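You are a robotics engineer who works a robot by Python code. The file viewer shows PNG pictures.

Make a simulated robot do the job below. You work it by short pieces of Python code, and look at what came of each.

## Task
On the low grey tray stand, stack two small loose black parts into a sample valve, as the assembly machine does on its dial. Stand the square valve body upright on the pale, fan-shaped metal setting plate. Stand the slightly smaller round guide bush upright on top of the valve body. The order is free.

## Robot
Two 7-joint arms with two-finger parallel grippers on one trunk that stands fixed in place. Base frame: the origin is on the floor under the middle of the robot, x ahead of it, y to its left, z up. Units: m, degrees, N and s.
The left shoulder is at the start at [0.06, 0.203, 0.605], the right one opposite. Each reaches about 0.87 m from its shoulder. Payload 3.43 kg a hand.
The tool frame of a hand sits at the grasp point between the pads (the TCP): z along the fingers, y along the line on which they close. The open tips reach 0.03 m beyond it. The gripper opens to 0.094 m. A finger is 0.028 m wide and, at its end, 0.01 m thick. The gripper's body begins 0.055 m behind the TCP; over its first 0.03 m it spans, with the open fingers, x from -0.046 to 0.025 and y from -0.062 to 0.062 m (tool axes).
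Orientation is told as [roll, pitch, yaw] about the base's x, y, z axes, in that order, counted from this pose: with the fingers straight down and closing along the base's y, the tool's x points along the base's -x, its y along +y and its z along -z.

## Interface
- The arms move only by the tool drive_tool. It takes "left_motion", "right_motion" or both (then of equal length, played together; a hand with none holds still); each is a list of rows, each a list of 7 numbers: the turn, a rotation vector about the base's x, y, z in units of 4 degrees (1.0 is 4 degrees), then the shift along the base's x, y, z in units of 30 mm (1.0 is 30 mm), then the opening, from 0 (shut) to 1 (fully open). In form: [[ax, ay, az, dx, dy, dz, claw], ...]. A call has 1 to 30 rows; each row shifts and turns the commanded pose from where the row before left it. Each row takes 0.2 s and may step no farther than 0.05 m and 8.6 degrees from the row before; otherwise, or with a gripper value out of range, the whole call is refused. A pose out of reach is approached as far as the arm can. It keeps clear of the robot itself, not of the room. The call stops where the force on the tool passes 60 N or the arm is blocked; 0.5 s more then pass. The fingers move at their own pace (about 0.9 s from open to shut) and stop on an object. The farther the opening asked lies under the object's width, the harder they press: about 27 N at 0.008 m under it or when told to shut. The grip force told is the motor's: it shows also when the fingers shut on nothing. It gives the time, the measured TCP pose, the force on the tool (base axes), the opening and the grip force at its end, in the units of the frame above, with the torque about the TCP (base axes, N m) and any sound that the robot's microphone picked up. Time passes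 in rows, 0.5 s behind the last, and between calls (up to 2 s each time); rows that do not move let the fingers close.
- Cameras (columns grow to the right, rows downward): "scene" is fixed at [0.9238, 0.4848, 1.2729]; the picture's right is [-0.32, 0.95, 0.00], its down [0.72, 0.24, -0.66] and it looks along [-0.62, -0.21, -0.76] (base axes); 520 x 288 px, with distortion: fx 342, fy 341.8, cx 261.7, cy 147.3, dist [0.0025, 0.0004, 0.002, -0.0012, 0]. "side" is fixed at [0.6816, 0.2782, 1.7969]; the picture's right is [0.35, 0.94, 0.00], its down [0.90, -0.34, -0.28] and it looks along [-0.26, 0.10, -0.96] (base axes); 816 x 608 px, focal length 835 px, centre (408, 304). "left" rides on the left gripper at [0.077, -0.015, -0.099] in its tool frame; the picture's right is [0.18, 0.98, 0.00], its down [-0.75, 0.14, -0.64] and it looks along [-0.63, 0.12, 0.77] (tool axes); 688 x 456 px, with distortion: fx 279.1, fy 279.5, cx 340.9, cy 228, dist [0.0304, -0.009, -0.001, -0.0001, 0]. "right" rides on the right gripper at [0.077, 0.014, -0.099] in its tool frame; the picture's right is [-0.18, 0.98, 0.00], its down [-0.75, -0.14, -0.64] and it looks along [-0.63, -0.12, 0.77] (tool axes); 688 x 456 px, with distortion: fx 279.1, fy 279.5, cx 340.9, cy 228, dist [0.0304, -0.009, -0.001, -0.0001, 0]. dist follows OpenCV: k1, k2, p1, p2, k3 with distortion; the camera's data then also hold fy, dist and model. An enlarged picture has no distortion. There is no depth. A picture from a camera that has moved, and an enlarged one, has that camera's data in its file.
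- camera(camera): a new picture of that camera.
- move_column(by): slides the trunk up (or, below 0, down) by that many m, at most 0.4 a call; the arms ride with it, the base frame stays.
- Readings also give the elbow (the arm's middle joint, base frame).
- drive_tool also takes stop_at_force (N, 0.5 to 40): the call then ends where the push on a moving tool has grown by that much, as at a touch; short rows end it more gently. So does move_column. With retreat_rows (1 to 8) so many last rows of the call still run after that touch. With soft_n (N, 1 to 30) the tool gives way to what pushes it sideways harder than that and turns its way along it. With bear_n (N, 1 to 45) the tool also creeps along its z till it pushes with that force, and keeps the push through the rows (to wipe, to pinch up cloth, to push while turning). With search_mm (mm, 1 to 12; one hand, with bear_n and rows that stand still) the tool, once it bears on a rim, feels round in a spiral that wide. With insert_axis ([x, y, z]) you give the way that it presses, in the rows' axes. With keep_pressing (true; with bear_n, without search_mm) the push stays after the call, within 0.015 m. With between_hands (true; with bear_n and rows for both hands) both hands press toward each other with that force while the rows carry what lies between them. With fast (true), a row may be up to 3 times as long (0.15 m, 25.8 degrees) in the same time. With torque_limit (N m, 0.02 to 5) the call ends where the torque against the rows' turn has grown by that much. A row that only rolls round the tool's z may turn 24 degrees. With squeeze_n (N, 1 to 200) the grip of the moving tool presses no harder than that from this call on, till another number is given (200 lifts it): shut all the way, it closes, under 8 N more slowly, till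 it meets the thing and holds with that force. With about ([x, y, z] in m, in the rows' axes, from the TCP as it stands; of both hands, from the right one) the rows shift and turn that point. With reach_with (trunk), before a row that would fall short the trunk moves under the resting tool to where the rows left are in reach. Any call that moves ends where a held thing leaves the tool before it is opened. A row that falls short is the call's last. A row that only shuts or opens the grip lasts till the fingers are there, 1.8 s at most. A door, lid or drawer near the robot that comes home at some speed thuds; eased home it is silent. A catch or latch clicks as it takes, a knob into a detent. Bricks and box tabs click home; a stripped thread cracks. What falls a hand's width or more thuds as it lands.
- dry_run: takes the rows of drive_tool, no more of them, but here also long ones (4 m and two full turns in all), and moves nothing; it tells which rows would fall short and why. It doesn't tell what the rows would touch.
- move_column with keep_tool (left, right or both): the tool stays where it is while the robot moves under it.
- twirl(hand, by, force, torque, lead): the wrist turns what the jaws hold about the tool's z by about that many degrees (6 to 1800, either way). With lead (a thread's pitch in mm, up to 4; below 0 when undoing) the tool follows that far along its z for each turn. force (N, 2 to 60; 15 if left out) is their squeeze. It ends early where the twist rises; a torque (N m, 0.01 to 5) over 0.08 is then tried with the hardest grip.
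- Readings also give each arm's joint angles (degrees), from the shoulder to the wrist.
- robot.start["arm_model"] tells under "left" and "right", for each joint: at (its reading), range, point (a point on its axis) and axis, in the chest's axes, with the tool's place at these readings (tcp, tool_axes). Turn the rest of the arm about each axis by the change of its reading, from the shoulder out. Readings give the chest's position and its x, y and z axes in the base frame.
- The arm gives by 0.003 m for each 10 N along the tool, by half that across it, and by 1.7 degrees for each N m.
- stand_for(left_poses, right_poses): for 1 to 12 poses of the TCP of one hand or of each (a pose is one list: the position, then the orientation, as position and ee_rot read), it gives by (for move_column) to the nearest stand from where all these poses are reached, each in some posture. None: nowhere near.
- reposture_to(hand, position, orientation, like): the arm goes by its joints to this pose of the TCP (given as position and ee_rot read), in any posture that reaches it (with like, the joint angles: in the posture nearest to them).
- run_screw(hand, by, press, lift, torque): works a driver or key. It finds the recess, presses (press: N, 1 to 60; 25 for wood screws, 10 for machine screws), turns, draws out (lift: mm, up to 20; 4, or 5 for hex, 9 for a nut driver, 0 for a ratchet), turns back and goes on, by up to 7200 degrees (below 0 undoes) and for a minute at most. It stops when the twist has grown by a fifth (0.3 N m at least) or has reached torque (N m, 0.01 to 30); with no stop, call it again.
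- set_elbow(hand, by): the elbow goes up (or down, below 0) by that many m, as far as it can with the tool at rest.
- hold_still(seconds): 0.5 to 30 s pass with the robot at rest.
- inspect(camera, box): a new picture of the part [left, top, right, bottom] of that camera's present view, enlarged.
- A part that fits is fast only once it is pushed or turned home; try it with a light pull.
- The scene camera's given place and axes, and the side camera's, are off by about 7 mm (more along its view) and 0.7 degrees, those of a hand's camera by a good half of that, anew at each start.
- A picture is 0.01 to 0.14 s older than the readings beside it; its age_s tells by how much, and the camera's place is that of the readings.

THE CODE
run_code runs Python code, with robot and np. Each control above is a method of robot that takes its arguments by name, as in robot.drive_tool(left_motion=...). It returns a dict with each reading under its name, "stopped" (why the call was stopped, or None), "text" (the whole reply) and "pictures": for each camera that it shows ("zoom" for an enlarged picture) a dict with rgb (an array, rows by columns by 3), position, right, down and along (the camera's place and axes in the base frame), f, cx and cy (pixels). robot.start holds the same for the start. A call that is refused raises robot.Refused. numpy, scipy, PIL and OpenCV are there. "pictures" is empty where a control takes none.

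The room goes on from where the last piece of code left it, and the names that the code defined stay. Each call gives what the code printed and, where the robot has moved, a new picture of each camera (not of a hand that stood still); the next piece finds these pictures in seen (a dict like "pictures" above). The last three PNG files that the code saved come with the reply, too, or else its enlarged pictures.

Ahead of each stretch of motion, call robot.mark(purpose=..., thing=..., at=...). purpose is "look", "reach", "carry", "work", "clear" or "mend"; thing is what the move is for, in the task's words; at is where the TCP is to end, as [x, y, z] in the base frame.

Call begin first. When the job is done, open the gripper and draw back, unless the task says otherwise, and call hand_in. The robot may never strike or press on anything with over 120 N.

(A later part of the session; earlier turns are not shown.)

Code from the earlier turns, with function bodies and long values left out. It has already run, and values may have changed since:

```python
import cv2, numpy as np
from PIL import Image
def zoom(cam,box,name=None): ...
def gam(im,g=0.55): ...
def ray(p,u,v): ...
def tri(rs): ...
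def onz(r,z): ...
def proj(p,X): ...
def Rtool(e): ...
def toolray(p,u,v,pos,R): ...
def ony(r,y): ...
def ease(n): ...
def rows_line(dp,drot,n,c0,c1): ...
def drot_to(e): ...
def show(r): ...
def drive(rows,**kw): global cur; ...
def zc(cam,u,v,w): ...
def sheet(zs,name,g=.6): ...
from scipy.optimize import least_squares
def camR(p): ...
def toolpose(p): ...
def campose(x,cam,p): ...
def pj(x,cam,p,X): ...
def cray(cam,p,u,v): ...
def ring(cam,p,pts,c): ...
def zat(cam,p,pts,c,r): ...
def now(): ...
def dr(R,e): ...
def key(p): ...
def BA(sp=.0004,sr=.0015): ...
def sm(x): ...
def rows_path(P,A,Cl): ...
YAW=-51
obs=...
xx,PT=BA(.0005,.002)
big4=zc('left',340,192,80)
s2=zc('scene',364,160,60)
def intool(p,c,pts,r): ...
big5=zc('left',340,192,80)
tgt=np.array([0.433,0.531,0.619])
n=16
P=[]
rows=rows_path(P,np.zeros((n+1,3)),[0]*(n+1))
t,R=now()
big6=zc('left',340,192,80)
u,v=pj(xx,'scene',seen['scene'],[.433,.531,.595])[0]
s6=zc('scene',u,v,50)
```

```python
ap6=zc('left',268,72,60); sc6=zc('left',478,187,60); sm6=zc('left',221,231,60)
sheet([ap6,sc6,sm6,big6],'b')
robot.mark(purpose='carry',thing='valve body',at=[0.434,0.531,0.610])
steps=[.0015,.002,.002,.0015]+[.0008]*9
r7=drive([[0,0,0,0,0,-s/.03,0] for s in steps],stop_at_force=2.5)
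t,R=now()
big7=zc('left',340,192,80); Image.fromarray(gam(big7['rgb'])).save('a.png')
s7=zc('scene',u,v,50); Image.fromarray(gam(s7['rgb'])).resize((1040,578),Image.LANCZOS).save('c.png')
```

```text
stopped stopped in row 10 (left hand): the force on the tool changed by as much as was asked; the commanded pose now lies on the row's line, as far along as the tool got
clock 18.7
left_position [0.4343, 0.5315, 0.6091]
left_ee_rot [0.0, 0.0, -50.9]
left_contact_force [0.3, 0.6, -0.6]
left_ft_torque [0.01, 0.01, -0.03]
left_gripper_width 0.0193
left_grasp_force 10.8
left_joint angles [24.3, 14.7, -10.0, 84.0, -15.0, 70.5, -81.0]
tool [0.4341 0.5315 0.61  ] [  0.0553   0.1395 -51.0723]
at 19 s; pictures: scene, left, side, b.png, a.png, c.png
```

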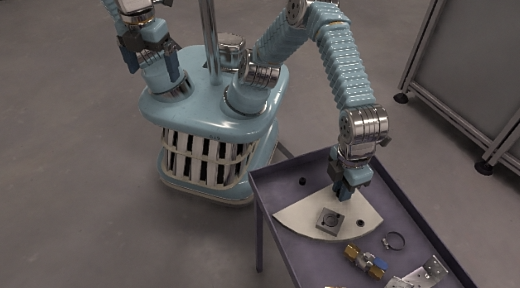

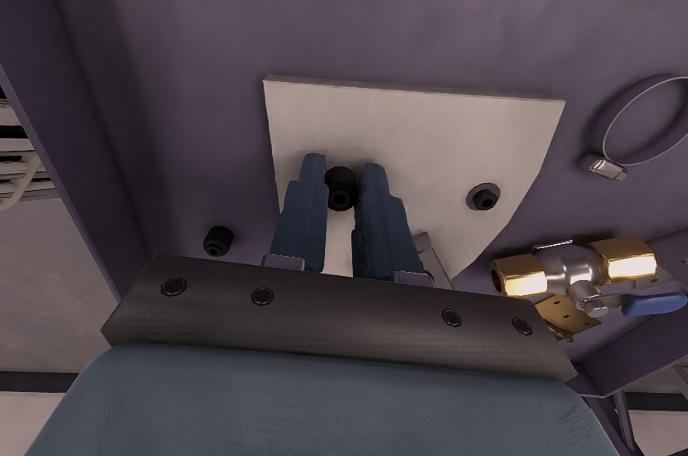

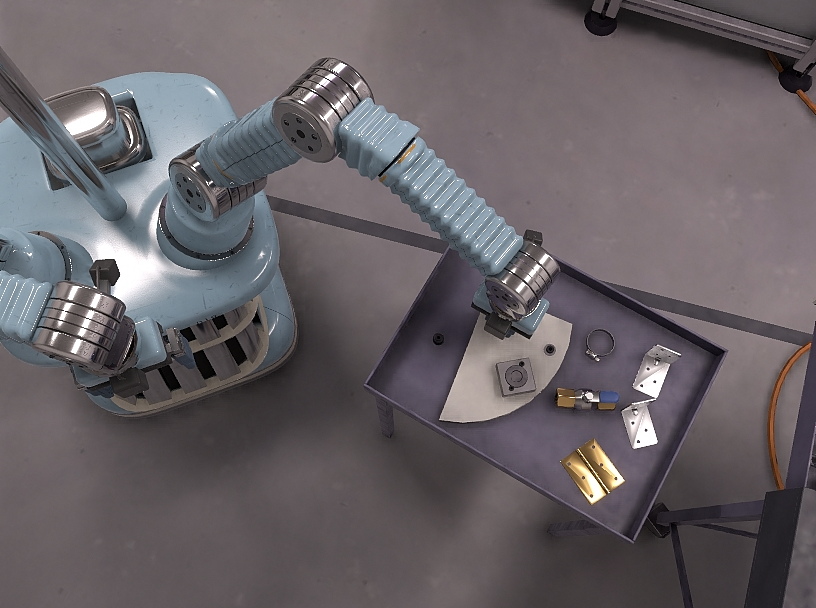

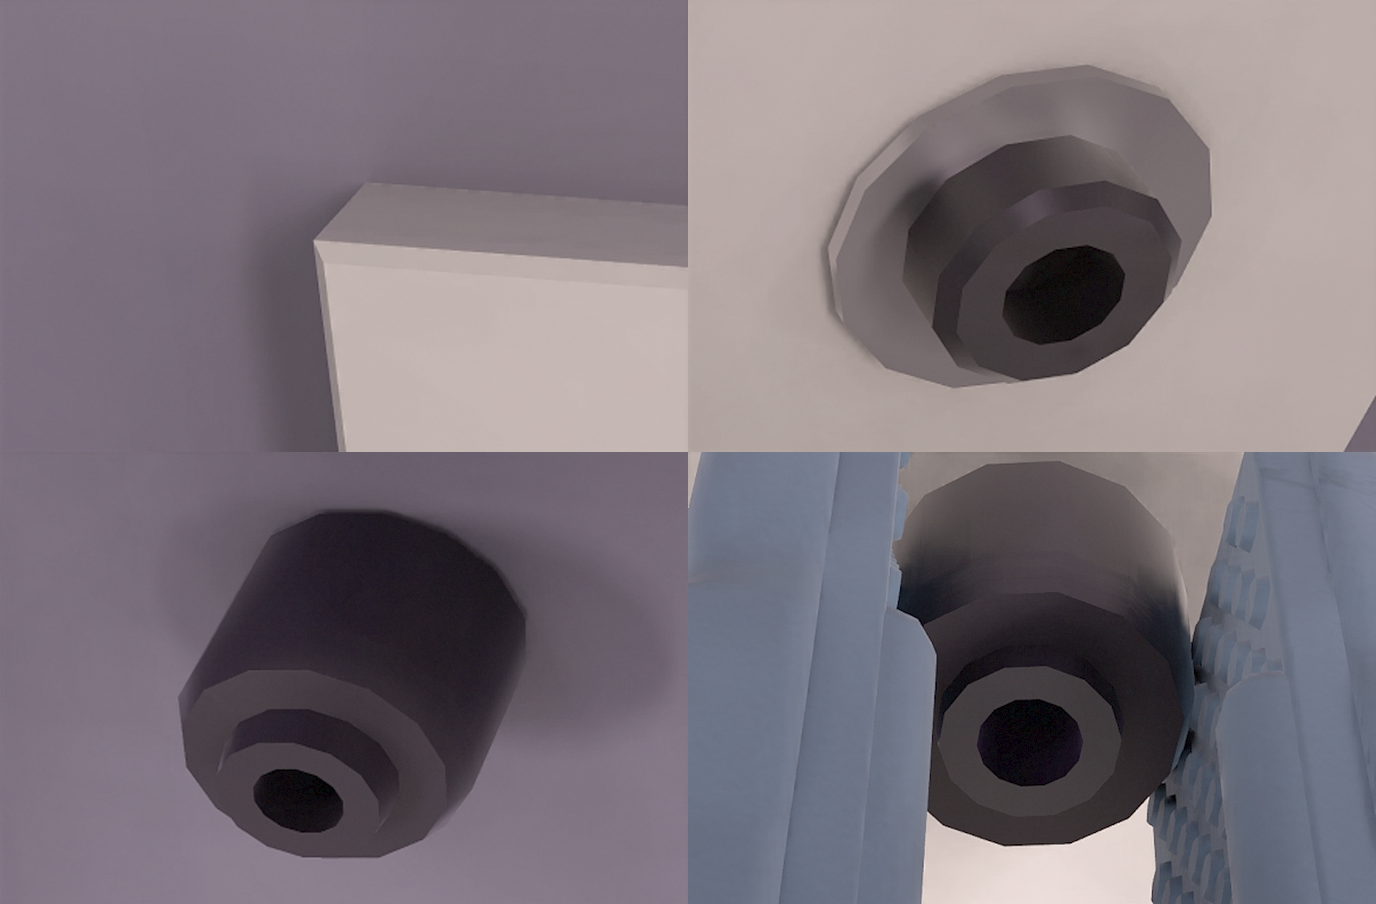

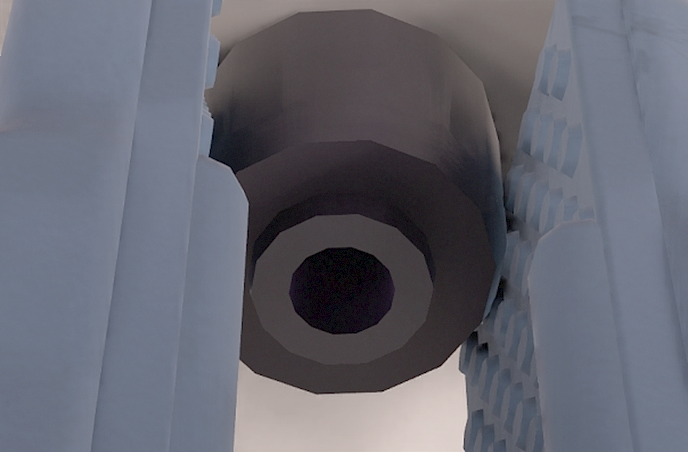

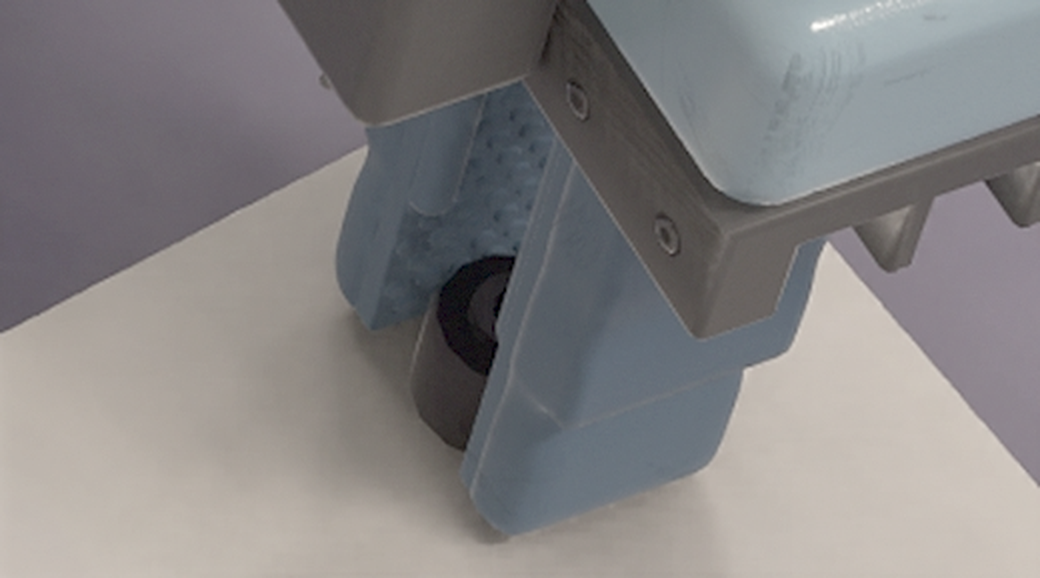

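```python
obs+=[('apex','left',ap6,314,240),('apexb','left',ap6,370,183),('screw','left',sc6,376,295),('small','left',sm6,298,348)]
xx,PT=BA(.0005,.002)
robot.mark(purpose='clear',thing='valve body',at=[0.434,0.531,0.645])
r8=drive([[0,0,0,0,0,0,.40]])
big8=zc('left',340,192,80)
if r8['left_gripper_width']>0.03:
    t=np.array([0.4342,0.5315,0.6096]); YAW=-8
    tgt=np.array([PT['small'][0],PT['small'][1],0.630]); n=18
    rv=dr(R,[0,0,YAW]); P=[];Ar=[]
    for i in range(n+1):
        s=sm((i-4)/12); p=t+(tgt-t)*s; p[2]=t[2]+(0.650-t[2])*sm(i/6)+(tgt[2]-0.650)*sm((i-11)/7)
        P.append(p);Ar.append(rv*s)
    robot.mark(purpose='reach',thing='guide bush',at=tgt.tolist())
    r9=drive(rows_path(P,Ar,[.40]*(n+1))); t,R=now(); print('tgt',tgt)
    pc=robot.camera(camera='left')['pictures']['left']
    u9,v9=pj(xx,'left',pc,PT['small'])[0]; sm9=zc('left',u9,v9-5,70); print(pj(xx,'left',sm9,PT['small']))
    sheet([big8,sm9],'a')
    s9=zc('scene',u,v+3,36); Image.fromarray(gam(s9['rgb'])).resize((1040,578),Image.LANCZOS).save('c.png')
```

```text
cost 15.99938889599359 max 1.5257285585088458
[[-0.0007  0.0019 -0.0002]
 [-0.0013  0.0051 -0.0013]
 [ 0.0013 -0.0006 -0.0073]
 [ 0.0029  0.0066 -0.0014]
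 [ 0.0067 -0.0032  0.0045]
 [-0.0054  0.0071  0.0101]
 [ 0.0138  0.0007  0.0302]]
[[ 0.0002 -0.      0.     -0.0002 -0.0002 -0.0008]
 [-0.0003 -0.0003  0.0003 -0.0013  0.0006  0.0005]
 [-0.0003  0.0003 -0.0008 -0.0003  0.0006  0.0008]
 [ 0.0004 -0.0003  0.0002 -0.0009 -0.0011 -0.0005]
 [ 0.      0.0003  0.0003  0.0008 -0.0009  0.0004]]
big [0.3454 0.4985 0.5811] [0.0004 0.0004 0.0011]
small [0.4196 0.4358 0.5809] [0.0005 0.0004 0.001 ]
apex [0.3752 0.5369 0.5751] [0.0004 0.0003 0.001 ]
apexb [0.3752 0.5369 0.5639] [0.0004 0.0004 0.001 ]
c1 [0.5354 0.3916 0.5747] [0.0007 0.0006 0.0012]
c1b [0.5357 0.3916 0.5633] [0.0009 0.0006 0.0012]
screw [0.4951 0.5863 0.5828] [0.0006 0.0005 0.001 ]
s1 [0.503  0.5348 0.5961] [0.0006 0.0005 0.0011]
s2 [0.5312 0.5064 0.5961] [0.0007 0.0006 0.0011]
big2 [0.3232 0.5738 0.581 ] [0.0005 0.0004 0.001 ]
stopped None
clock 19.3
left_position [0.4339, 0.5319, 0.6092]
left_ee_rot [-0.1, -0.1, -50.9]
left_contact_force [-0.3, -0.1, -0.1]
left_ft_torque [0.01, -0.01, 0.02]
left_gripper_width 0.0371
left_grasp_force 0.0
left_joint angles [24.3, 14.7, -10.0, 83.9, -15.0, 70.6, -81.1]
stopped None
clock 23.2
left_position [0.4211, 0.4339, 0.6292]
left_ee_rot [-0.1, 0.1, -8.0]
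left_contact_force [0.2, 0.1, 0.2]
left_ft_torque [0.01, 0.01, -0.01]
left_gripper_width 0.0371
left_grasp_force 0.0
left_joint angles [12.3, 5.6, -9.4, 98.4, -18.9, 69.7, -23.8]
tool [0.4197 0.4347 0.6305] [-0.1577  0.1503 -7.8674]
tgt [0.4196 0.4358 0.63  ]
[[351.9804 276.559 ]]
at 23 s; pictures: scene, left, side, a.png, c.png
```

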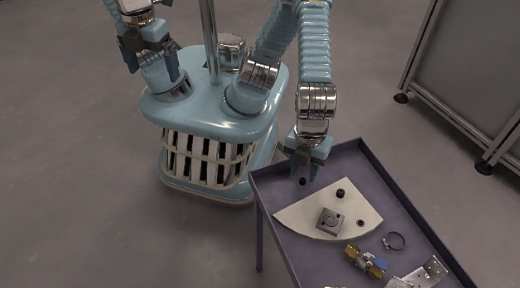

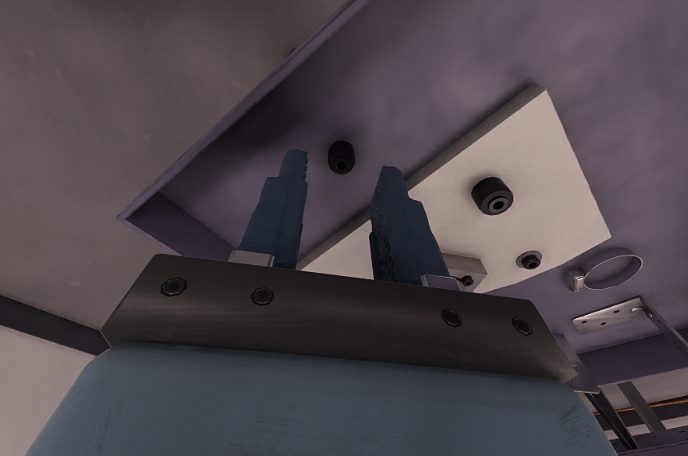

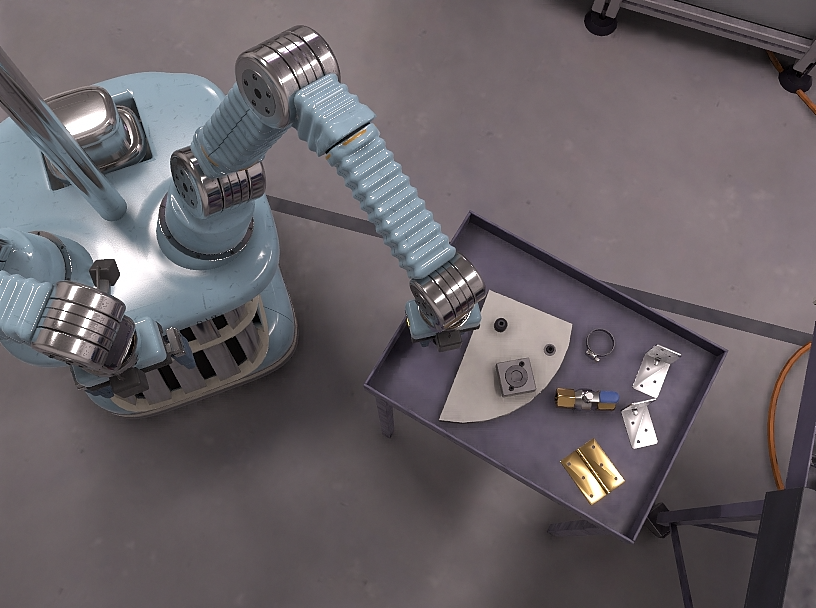

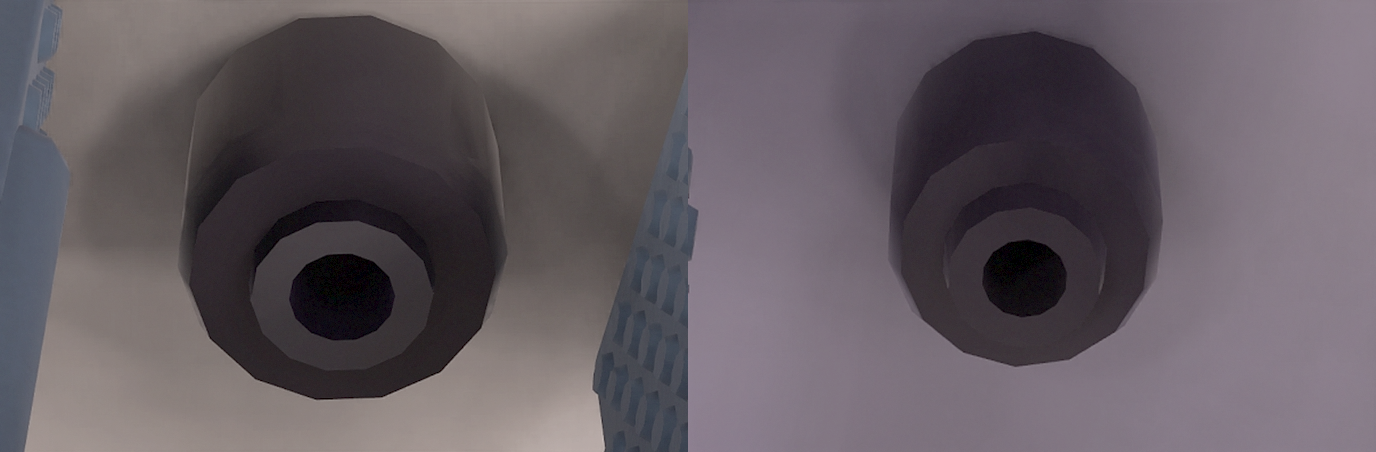

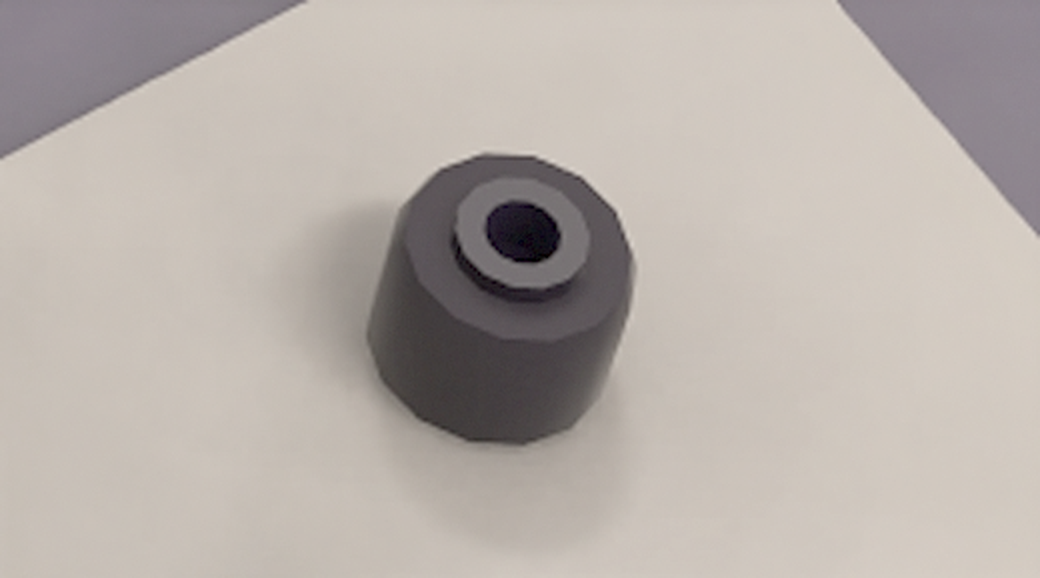

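```python
b9=zc('left',492,196,72); b9s=zc('side',501,324,36); ap9=zc('left',540,90,60); sc9=zc('left',529,260,60)
sheet([b9,ap9,sc9,sm9],'b'); Image.fromarray(gam(b9s['rgb'])).save('c.png')
ps=onz(cray('left',sm9,336.5,277.5),PT['small'][2]); print(ps)
tgt=np.array([ps[0],ps[1],0.5980])
robot.mark(purpose='reach',thing='guide bush',at=tgt.tolist())
r10=drive(rows_line(tgt-t,[0,0,0],6,0.40,0.40)); t,R=now()
sm10=zc('left',340,192,80); Image.fromarray(gam(sm10['rgb'])).save('a.png'); print(pj(xx,'left',sm10,PT['small']))
```

```text
[0.4197 0.4349 0.5809]
stopped None
clock 24.8
left_position [0.4201, 0.436, 0.5972]
left_ee_rot [-0.1, 0.1, -8.0]
left_contact_force [0.7, 0.2, -0.6]
left_ft_torque [0.02, -0.01, -0.01]
left_gripper_width 0.0371
left_grasp_force 0.1
left_joint angles [13.3, 7.0, -10.1, 102.0, -19.1, 64.3, -23.9]
tool [0.4197 0.4348 0.5983] [-0.1711  0.2632 -7.9505]
[[369.8223 259.6682]]
at 25 s; pictures: scene, left, side, b.png, c.png, a.png
```

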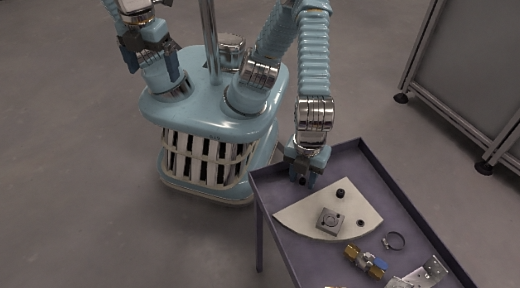

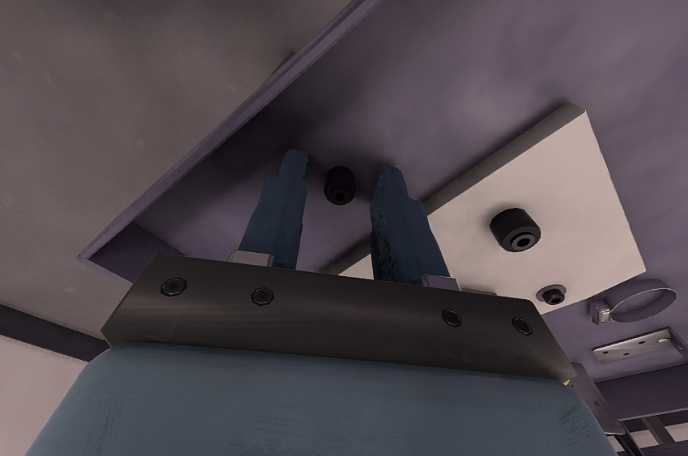

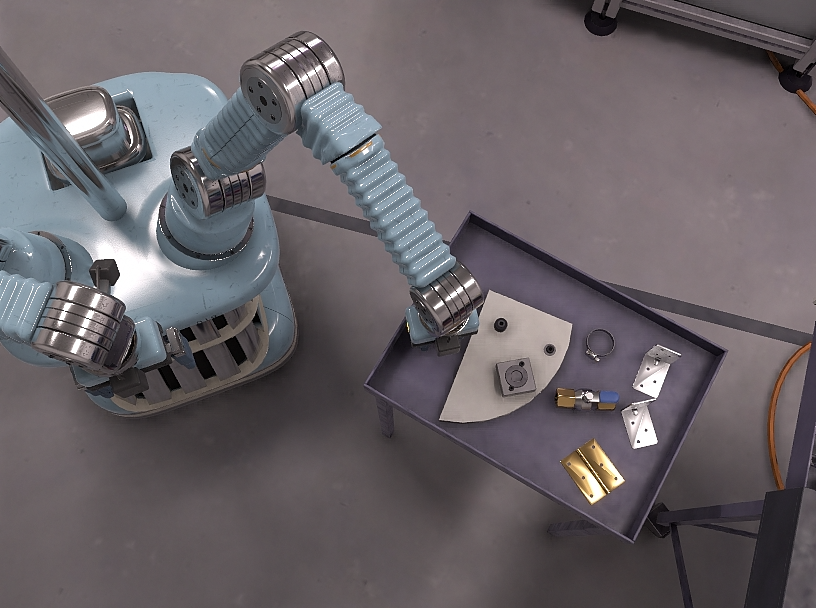

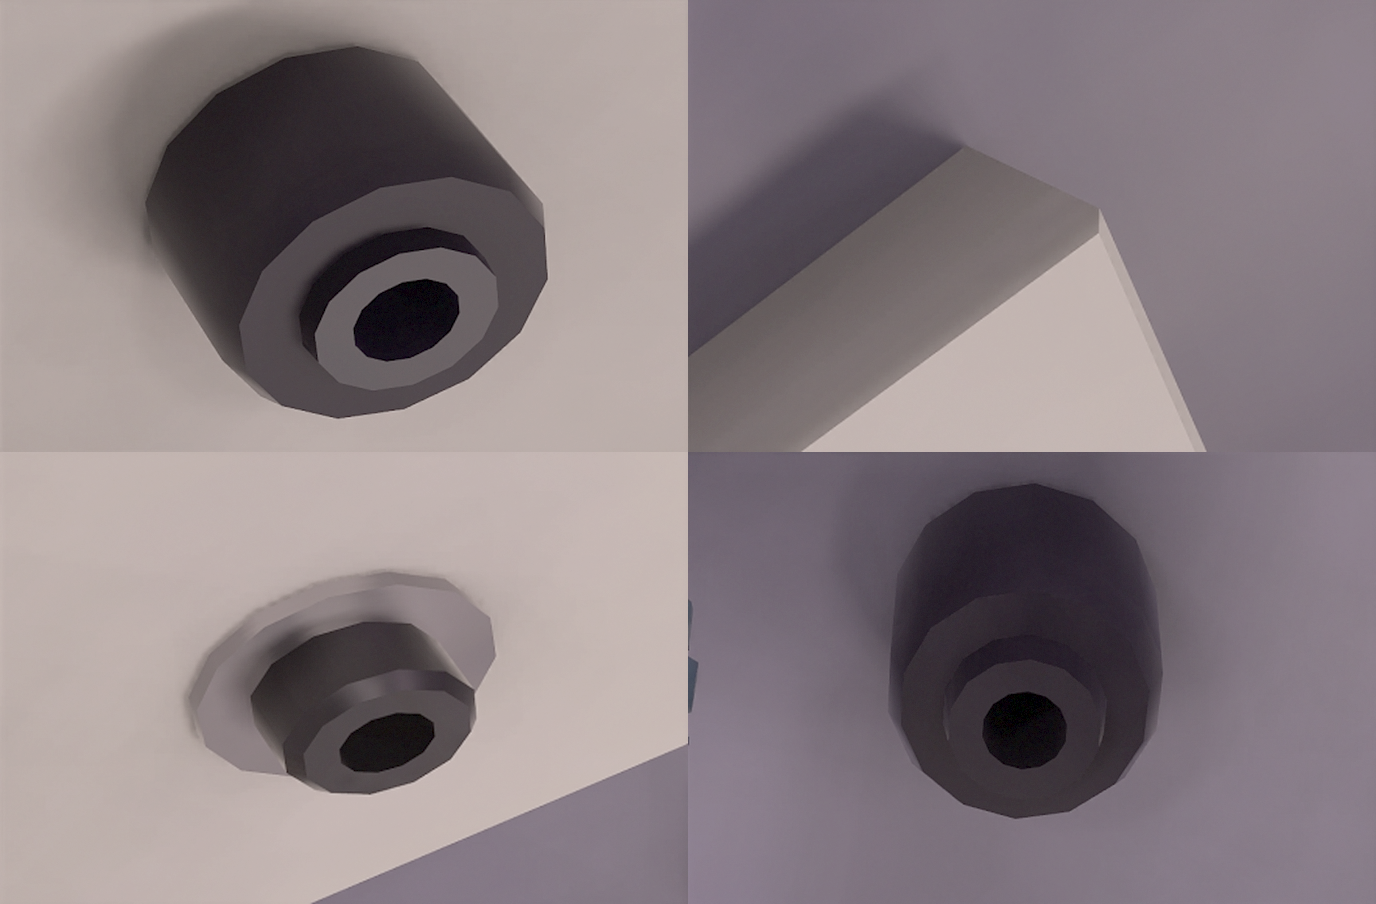

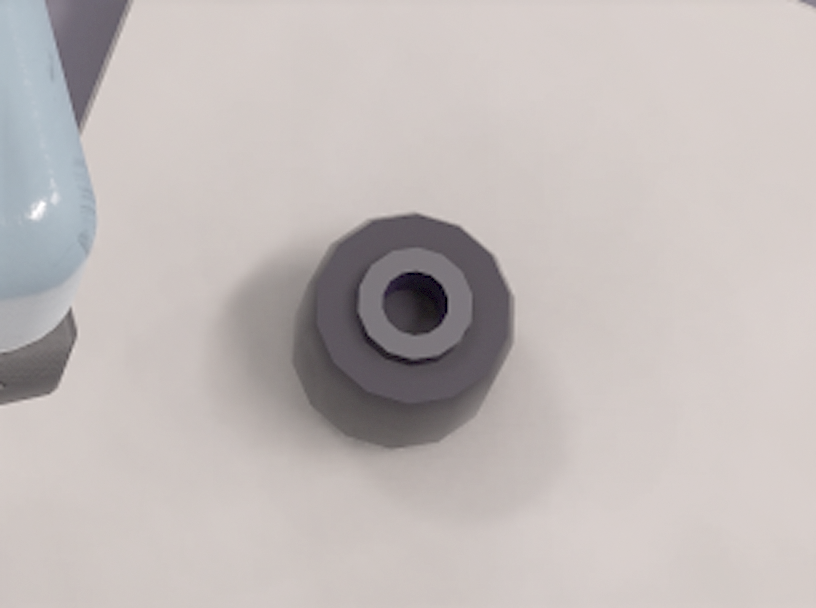

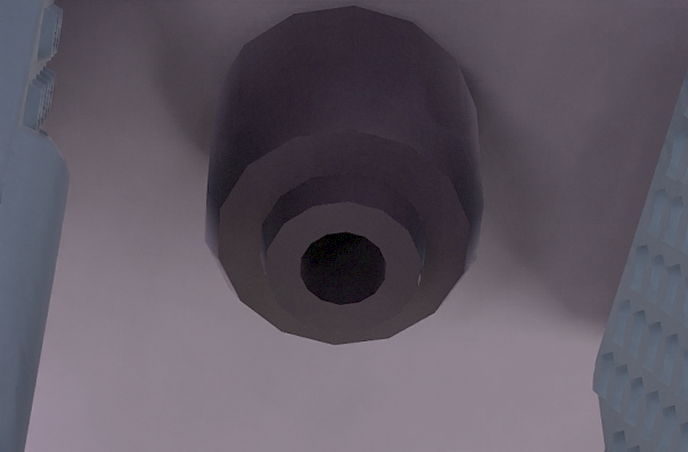

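```python
robot.mark(purpose='reach',thing='guide bush',at=tgt.tolist())
r11=drive([[0,0,0,0,0,0,0]],squeeze_n=12); t,R=now()
sm11=zc('left',340,192,80); b11=zc('left',515,231,72); sheet([sm11,b11],'a')
obs+=[('small','left',sm9,336.5,277.5),('apex','left',ap9,412,208),('apexb','left',ap9,277,146),('screw','left',sc9,387,290),
('body','left',b9,406.5,320),('body','left',big8,342,297),('body','side',b9s,415.5,303),('body','scene',s9,261,115.5)]
xx,PT=BA(.0005,.002)
```

```text
stopped None
clock 26.4
left_position [0.4197, 0.4366, 0.5994]
left_ee_rot [-0.3, 0.0, -7.9]
left_contact_force [0.2, -1.0, -0.1]
left_ft_torque [-0.02, 0.01, -0.01]
left_gripper_width 0.0167
left_grasp_force 10.5
left_joint angles [13.5, 7.0, -10.2, 101.9, -18.8, 64.4, -24.2]
tool [0.4191 0.4368 0.5979] [-0.3729  0.1051 -7.8652]
cost 17.908144955709147 max 1.664830720173301
[[-0.0005  0.0019 -0.0002]
 [-0.001   0.0037 -0.0008]
 [ 0.0011 -0.0007 -0.0076]
 [ 0.0029  0.0066 -0.0002]
 [ 0.0063 -0.0035  0.0045]
 [-0.0054  0.0073  0.0115]
 [ 0.0138  0.0007  0.0302]]
[[ 0.0003  0.     -0.0001 -0.0001 -0.     -0.0009]
 [-0.0003 -0.0002  0.0002 -0.001   0.0006  0.0004]
 [-0.0003  0.0005 -0.0008  0.0001  0.0006  0.0008]
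 [ 0.0004 -0.0002  0.0001 -0.0008 -0.0007 -0.0004]
 [-0.      0.0005  0.0003  0.0011 -0.0007  0.0004]
 [-0.0002 -0.0005  0.0004 -0.0007 -0.0003  0.0004]
 [ 0.0001 -0.      0.0001 -0.0001 -0.0002  0.0001]]
big [0.3454 0.4983 0.5811] [0.0004 0.0003 0.001 ]
small [0.4195 0.4355 0.5809] [0.0004 0.0003 0.001 ]
apex [0.3752 0.5367 0.5751] [0.0004 0.0003 0.0009]
apexb [0.3753 0.5367 0.5638] [0.0004 0.0003 0.0009]
c1 [0.5353 0.3912 0.5748] [0.0006 0.0005 0.0011]
c1b [0.5356 0.3911 0.5635] [0.0008 0.0005 0.0012]
screw [0.4953 0.586  0.5828] [0.0005 0.0004 0.001 ]
s1 [0.5031 0.5344 0.5961] [0.0005 0.0004 0.001 ]
s2 [0.5313 0.506  0.5961] [0.0006 0.0005 0.0011]
big2 [0.3233 0.5737 0.5809] [0.0004 0.0004 0.001 ]
body [0.435  0.53   0.5931] [0.0004 0.0003 0.001 ]
at 26 s; pictures: scene, left, side, a.png
```

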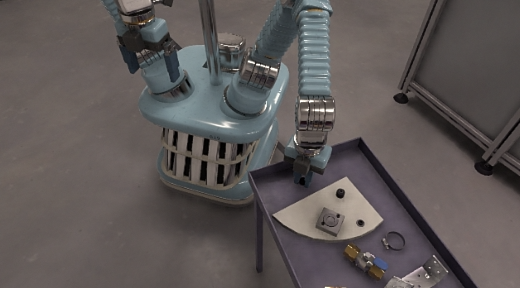

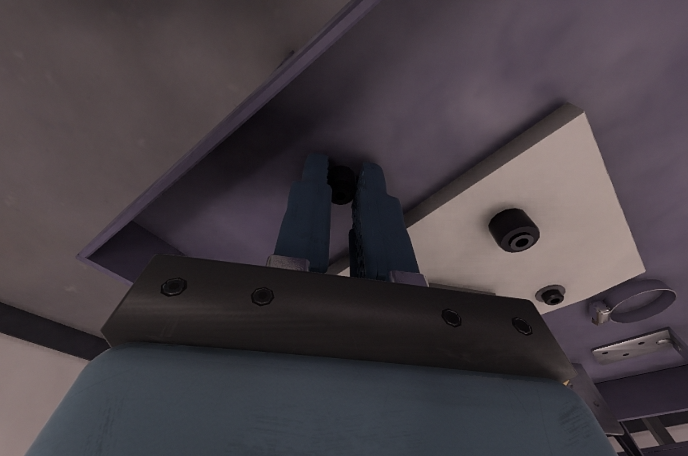

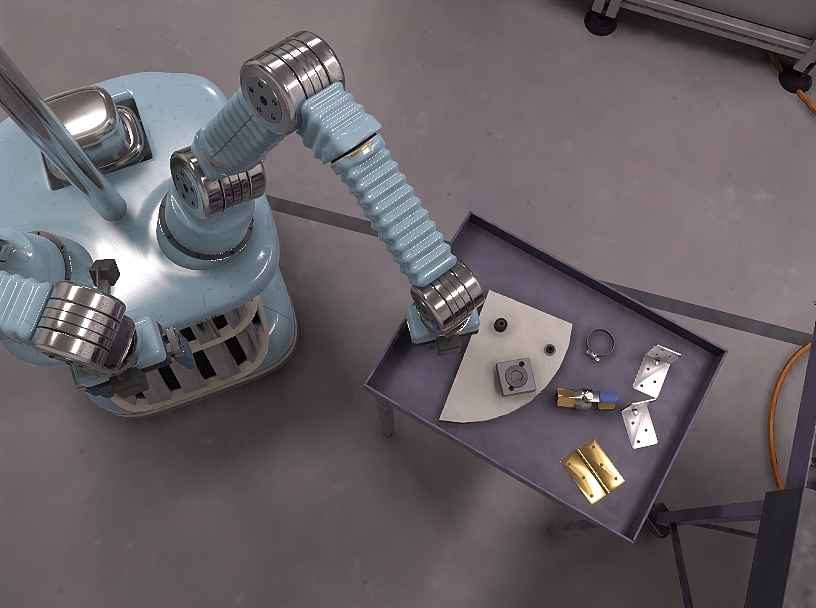

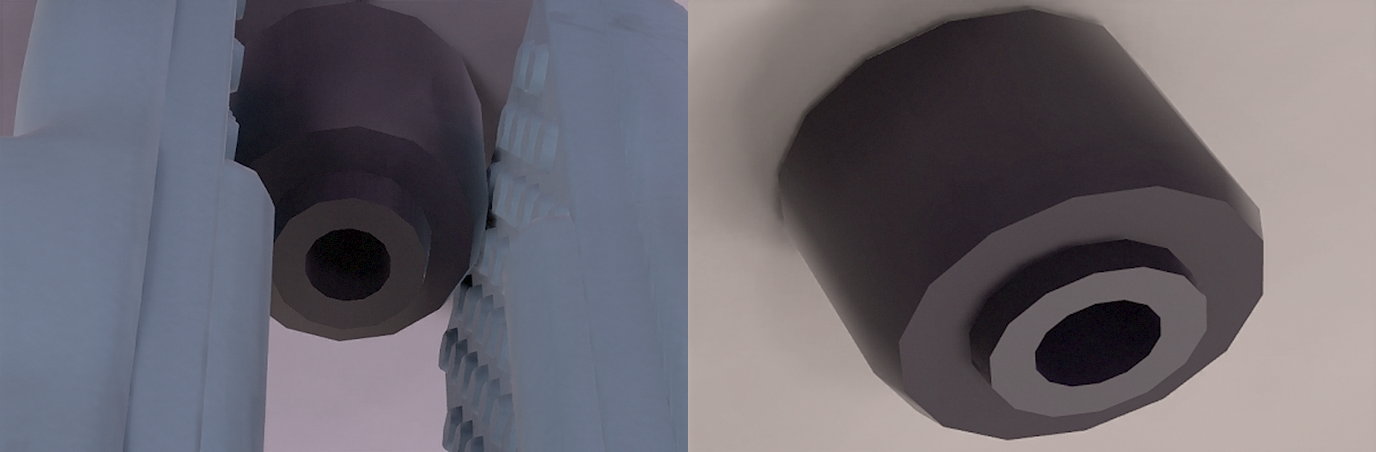

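```python
t=np.array([0.4196,0.4358,0.5982])
tgt=t+np.array([0.0154,0.0944,0.036]); n=16; P=[]
for i in range(n+1):
    s=sm((i-3)/11); p=t+(tgt-t)*s; p[2]=t[2]+(0.648-t[2])*sm(i/7)+(tgt[2]-0.648)*sm((i-10)/6); P.append(p)
Ar=[np.array([0.2,-0.1,0])*sm((i-3)/11) for i in range(n+1)]
robot.mark(purpose='carry',thing='guide bush',at=[0.435,0.530,0.627])
r12=drive(rows_path(P,np.zeros((n+1,3)),[0]*(n+1))); t,R=now()
sm12=zc('left',340,178,110); Image.fromarray(gam(sm12['rgb'],.5)).resize((1376,904),Image.LANCZOS).save('a.png')
u,v=pj(xx,'scene',seen['scene'],[.435,.530,.600])[0]
s12=zc('scene',u,v,44); Image.fromarray(gam(s12['rgb'])).resize((1040,578),Image.LANCZOS).save('c.png')
print(2*pj(xx,'scene',s12,PT['body']))
```

```text
stopped None
clock 29.9
left_position [0.4362, 0.5292, 0.6334]
left_ee_rot [0.2, 0.0, -7.8]
left_contact_force [0.7, -0.5, -0.8]
left_ft_torque [-0.01, -0.03, 0.0]
left_gripper_width 0.0167
left_grasp_force 9.9
left_joint angles [20.5, 14.0, -13.3, 81.2, -14.2, 74.0, -38.5]
tool [0.4348 0.53   0.6338] [ 0.2453  0.0082 -8.0885]
[[519.0448 336.9664]]
at 30 s; pictures: scene, left, side, a.png, c.png
```

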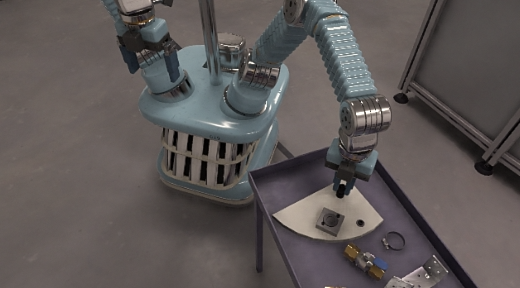

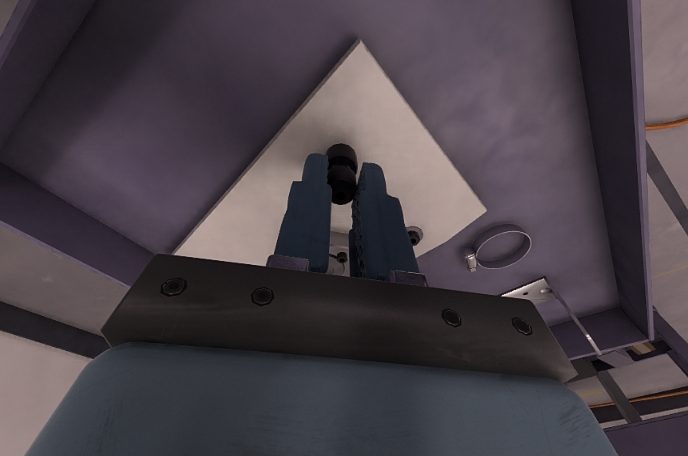

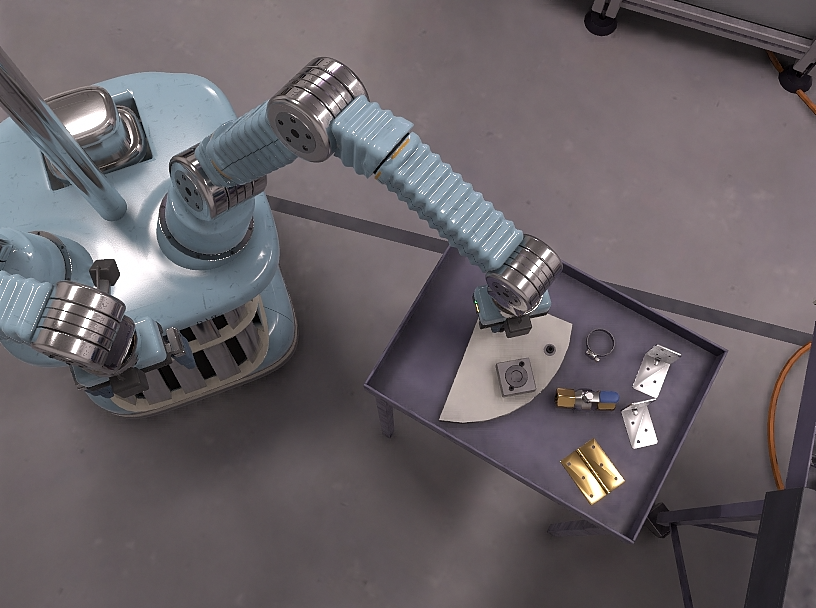

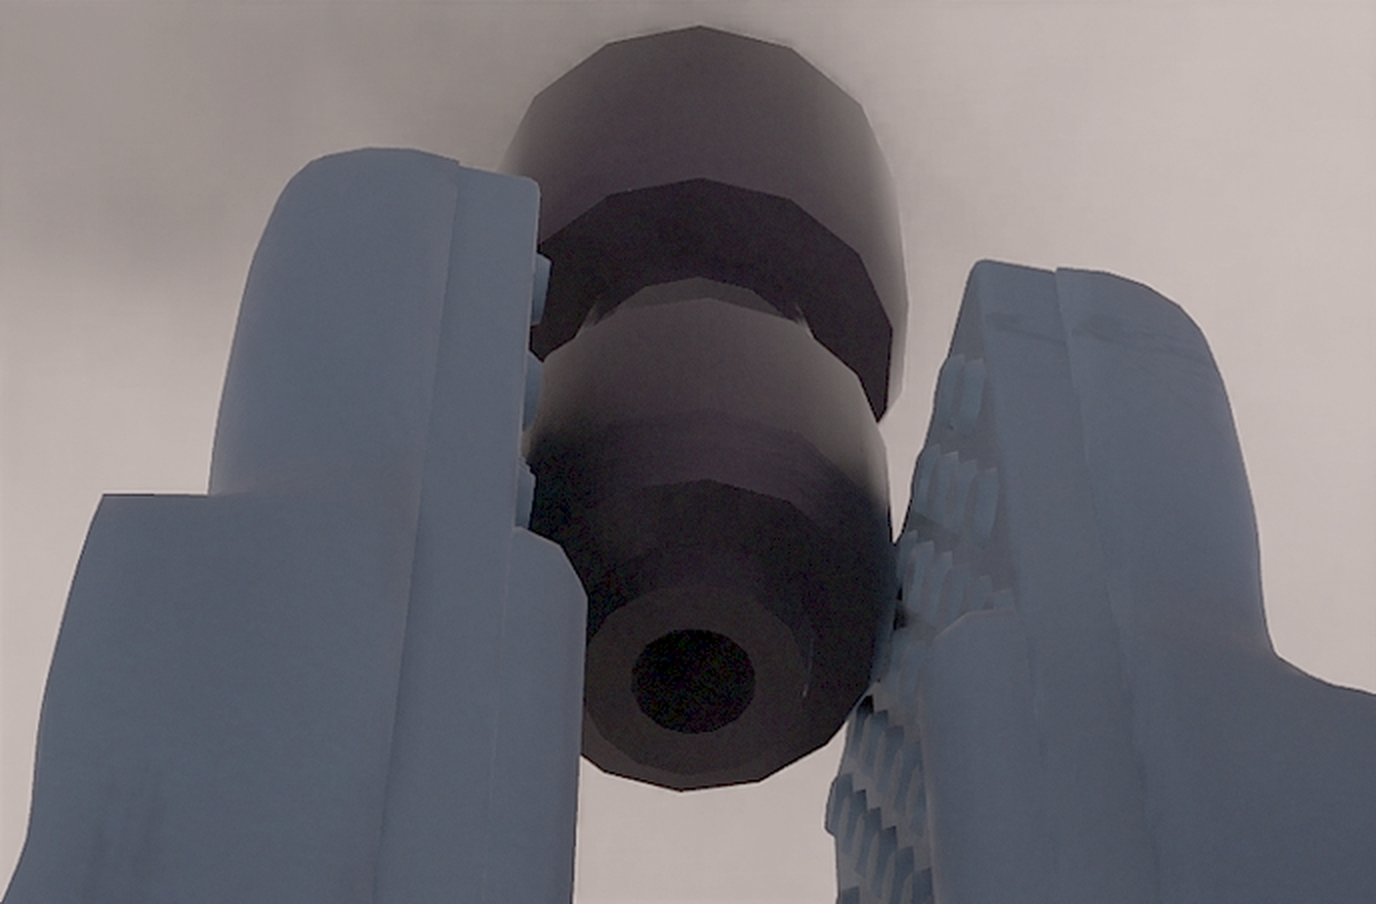

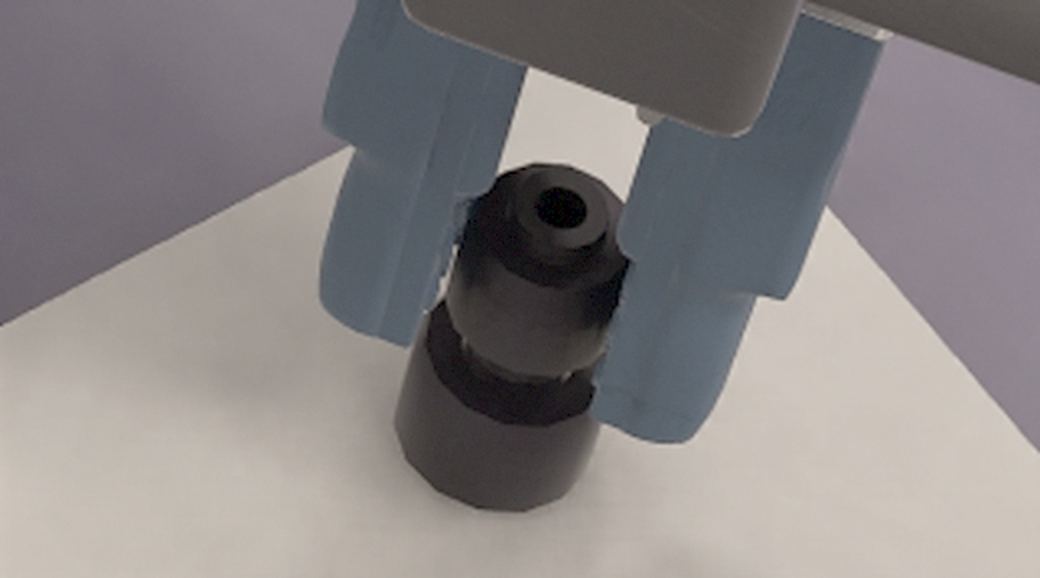

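```python
def cen(cam,p,pts,z,r):
    f=lambda q:[np.linalg.norm(onz(cray(cam,p,u,v),z)[:2]-q)-r for u,v in pts]
    s=least_squares(f,PT['body'][:2],x_scale=.001); return s.x,np.abs(s.fun).max()
h=lambda L:[(a/2,b/2) for a,b in L]
cs=cen('left',sm12,h([(608,195),(701,178),(790,200),(857,250),(891,325),(542,241)]),PT['body'][2]-.0021,.00925)
cb=cen('left',sm12,h([(609,44),(701,26),(791,47),(862,105),(534,97)]),PT['body'][2]-.0165,.0101)
print('body by hand cam',cs,cb)
print('body by scene',cen('scene',s12,h([(395,425),(406,459),(437,490),(479,509),(523,511),(561,497),(586,468)]),PT['body'][2]-.0165,.0101))
off=np.append(PT['body'][:2]-cs[0],0)
o,d=cray('left',sm12,346.5,340)
X,e=tri([(o+off,d),cray('scene',s12,280.5,103.5)]); print('bush top',X,e,'offset',X-PT['body'])
print(tri([(o,d),cray('scene',s12,280.5,103.5)]))
```

```text
body by hand cam (array([0.4348, 0.5301]), np.float64(6.0273535612182655e-05)) (array([0.4349, 0.5302]), np.float64(2.9908260537808706e-05))
body by scene (array([0.4348, 0.5302]), np.float64(0.00019465530824745725))
bush top [0.4352 0.53   0.6164] [0.0001, 0.0001] offset [ 0.0003 -0.      0.0233]
(array([0.4352, 0.53  , 0.6163]), [0.0001, 0.0001])
at 30 s; pictures: none, as the robot has not moved
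```

```python
robot.mark(purpose='carry',thing='guide bush',at=[0.435,0.530,0.627])
steps=[.001,.0015,.0015,.001]+[.0006]*10
r13=drive([[0,0,0,0,0,-s/.03,0] for s in steps],stop_at_force=2.5); t,R=now()
sm13=zc('left',340,178,110); Image.fromarray(gam(sm13['rgb'],.5)).resize((1376,904),Image.LANCZOS).save('a.png')
s13=zc('scene',u,v,44); Image.fromarray(gam(s13['rgb'])).resize((1040,578),Image.LANCZOS).save('c.png')
print(2*pj(xx,'scene',s13,PT['body']+[0,0,.0168]))
```

```text
stopped stopped in row 12 (left hand): the force on the tool changed by as much as was asked; the commanded pose now lies on the row's line, as far along as the tool got
clock 32.9
left_position [0.4358, 0.5297, 0.6267]
left_ee_rot [0.2, 0.0, -7.8]
left_contact_force [0.1, -0.9, -0.1]
left_ft_torque [-0.02, 0.0, 0.0]
left_gripper_width 0.0167
left_grasp_force 10.5
left_joint angles [20.7, 14.2, -13.4, 82.1, -14.1, 73.0, -38.5]
tool [0.4348 0.5306 0.6269] [ 0.0951  0.0102 -7.9659]
[[548.8112 242.1662]]
at 33 s; pictures: scene, left, side, a.png, c.png
```

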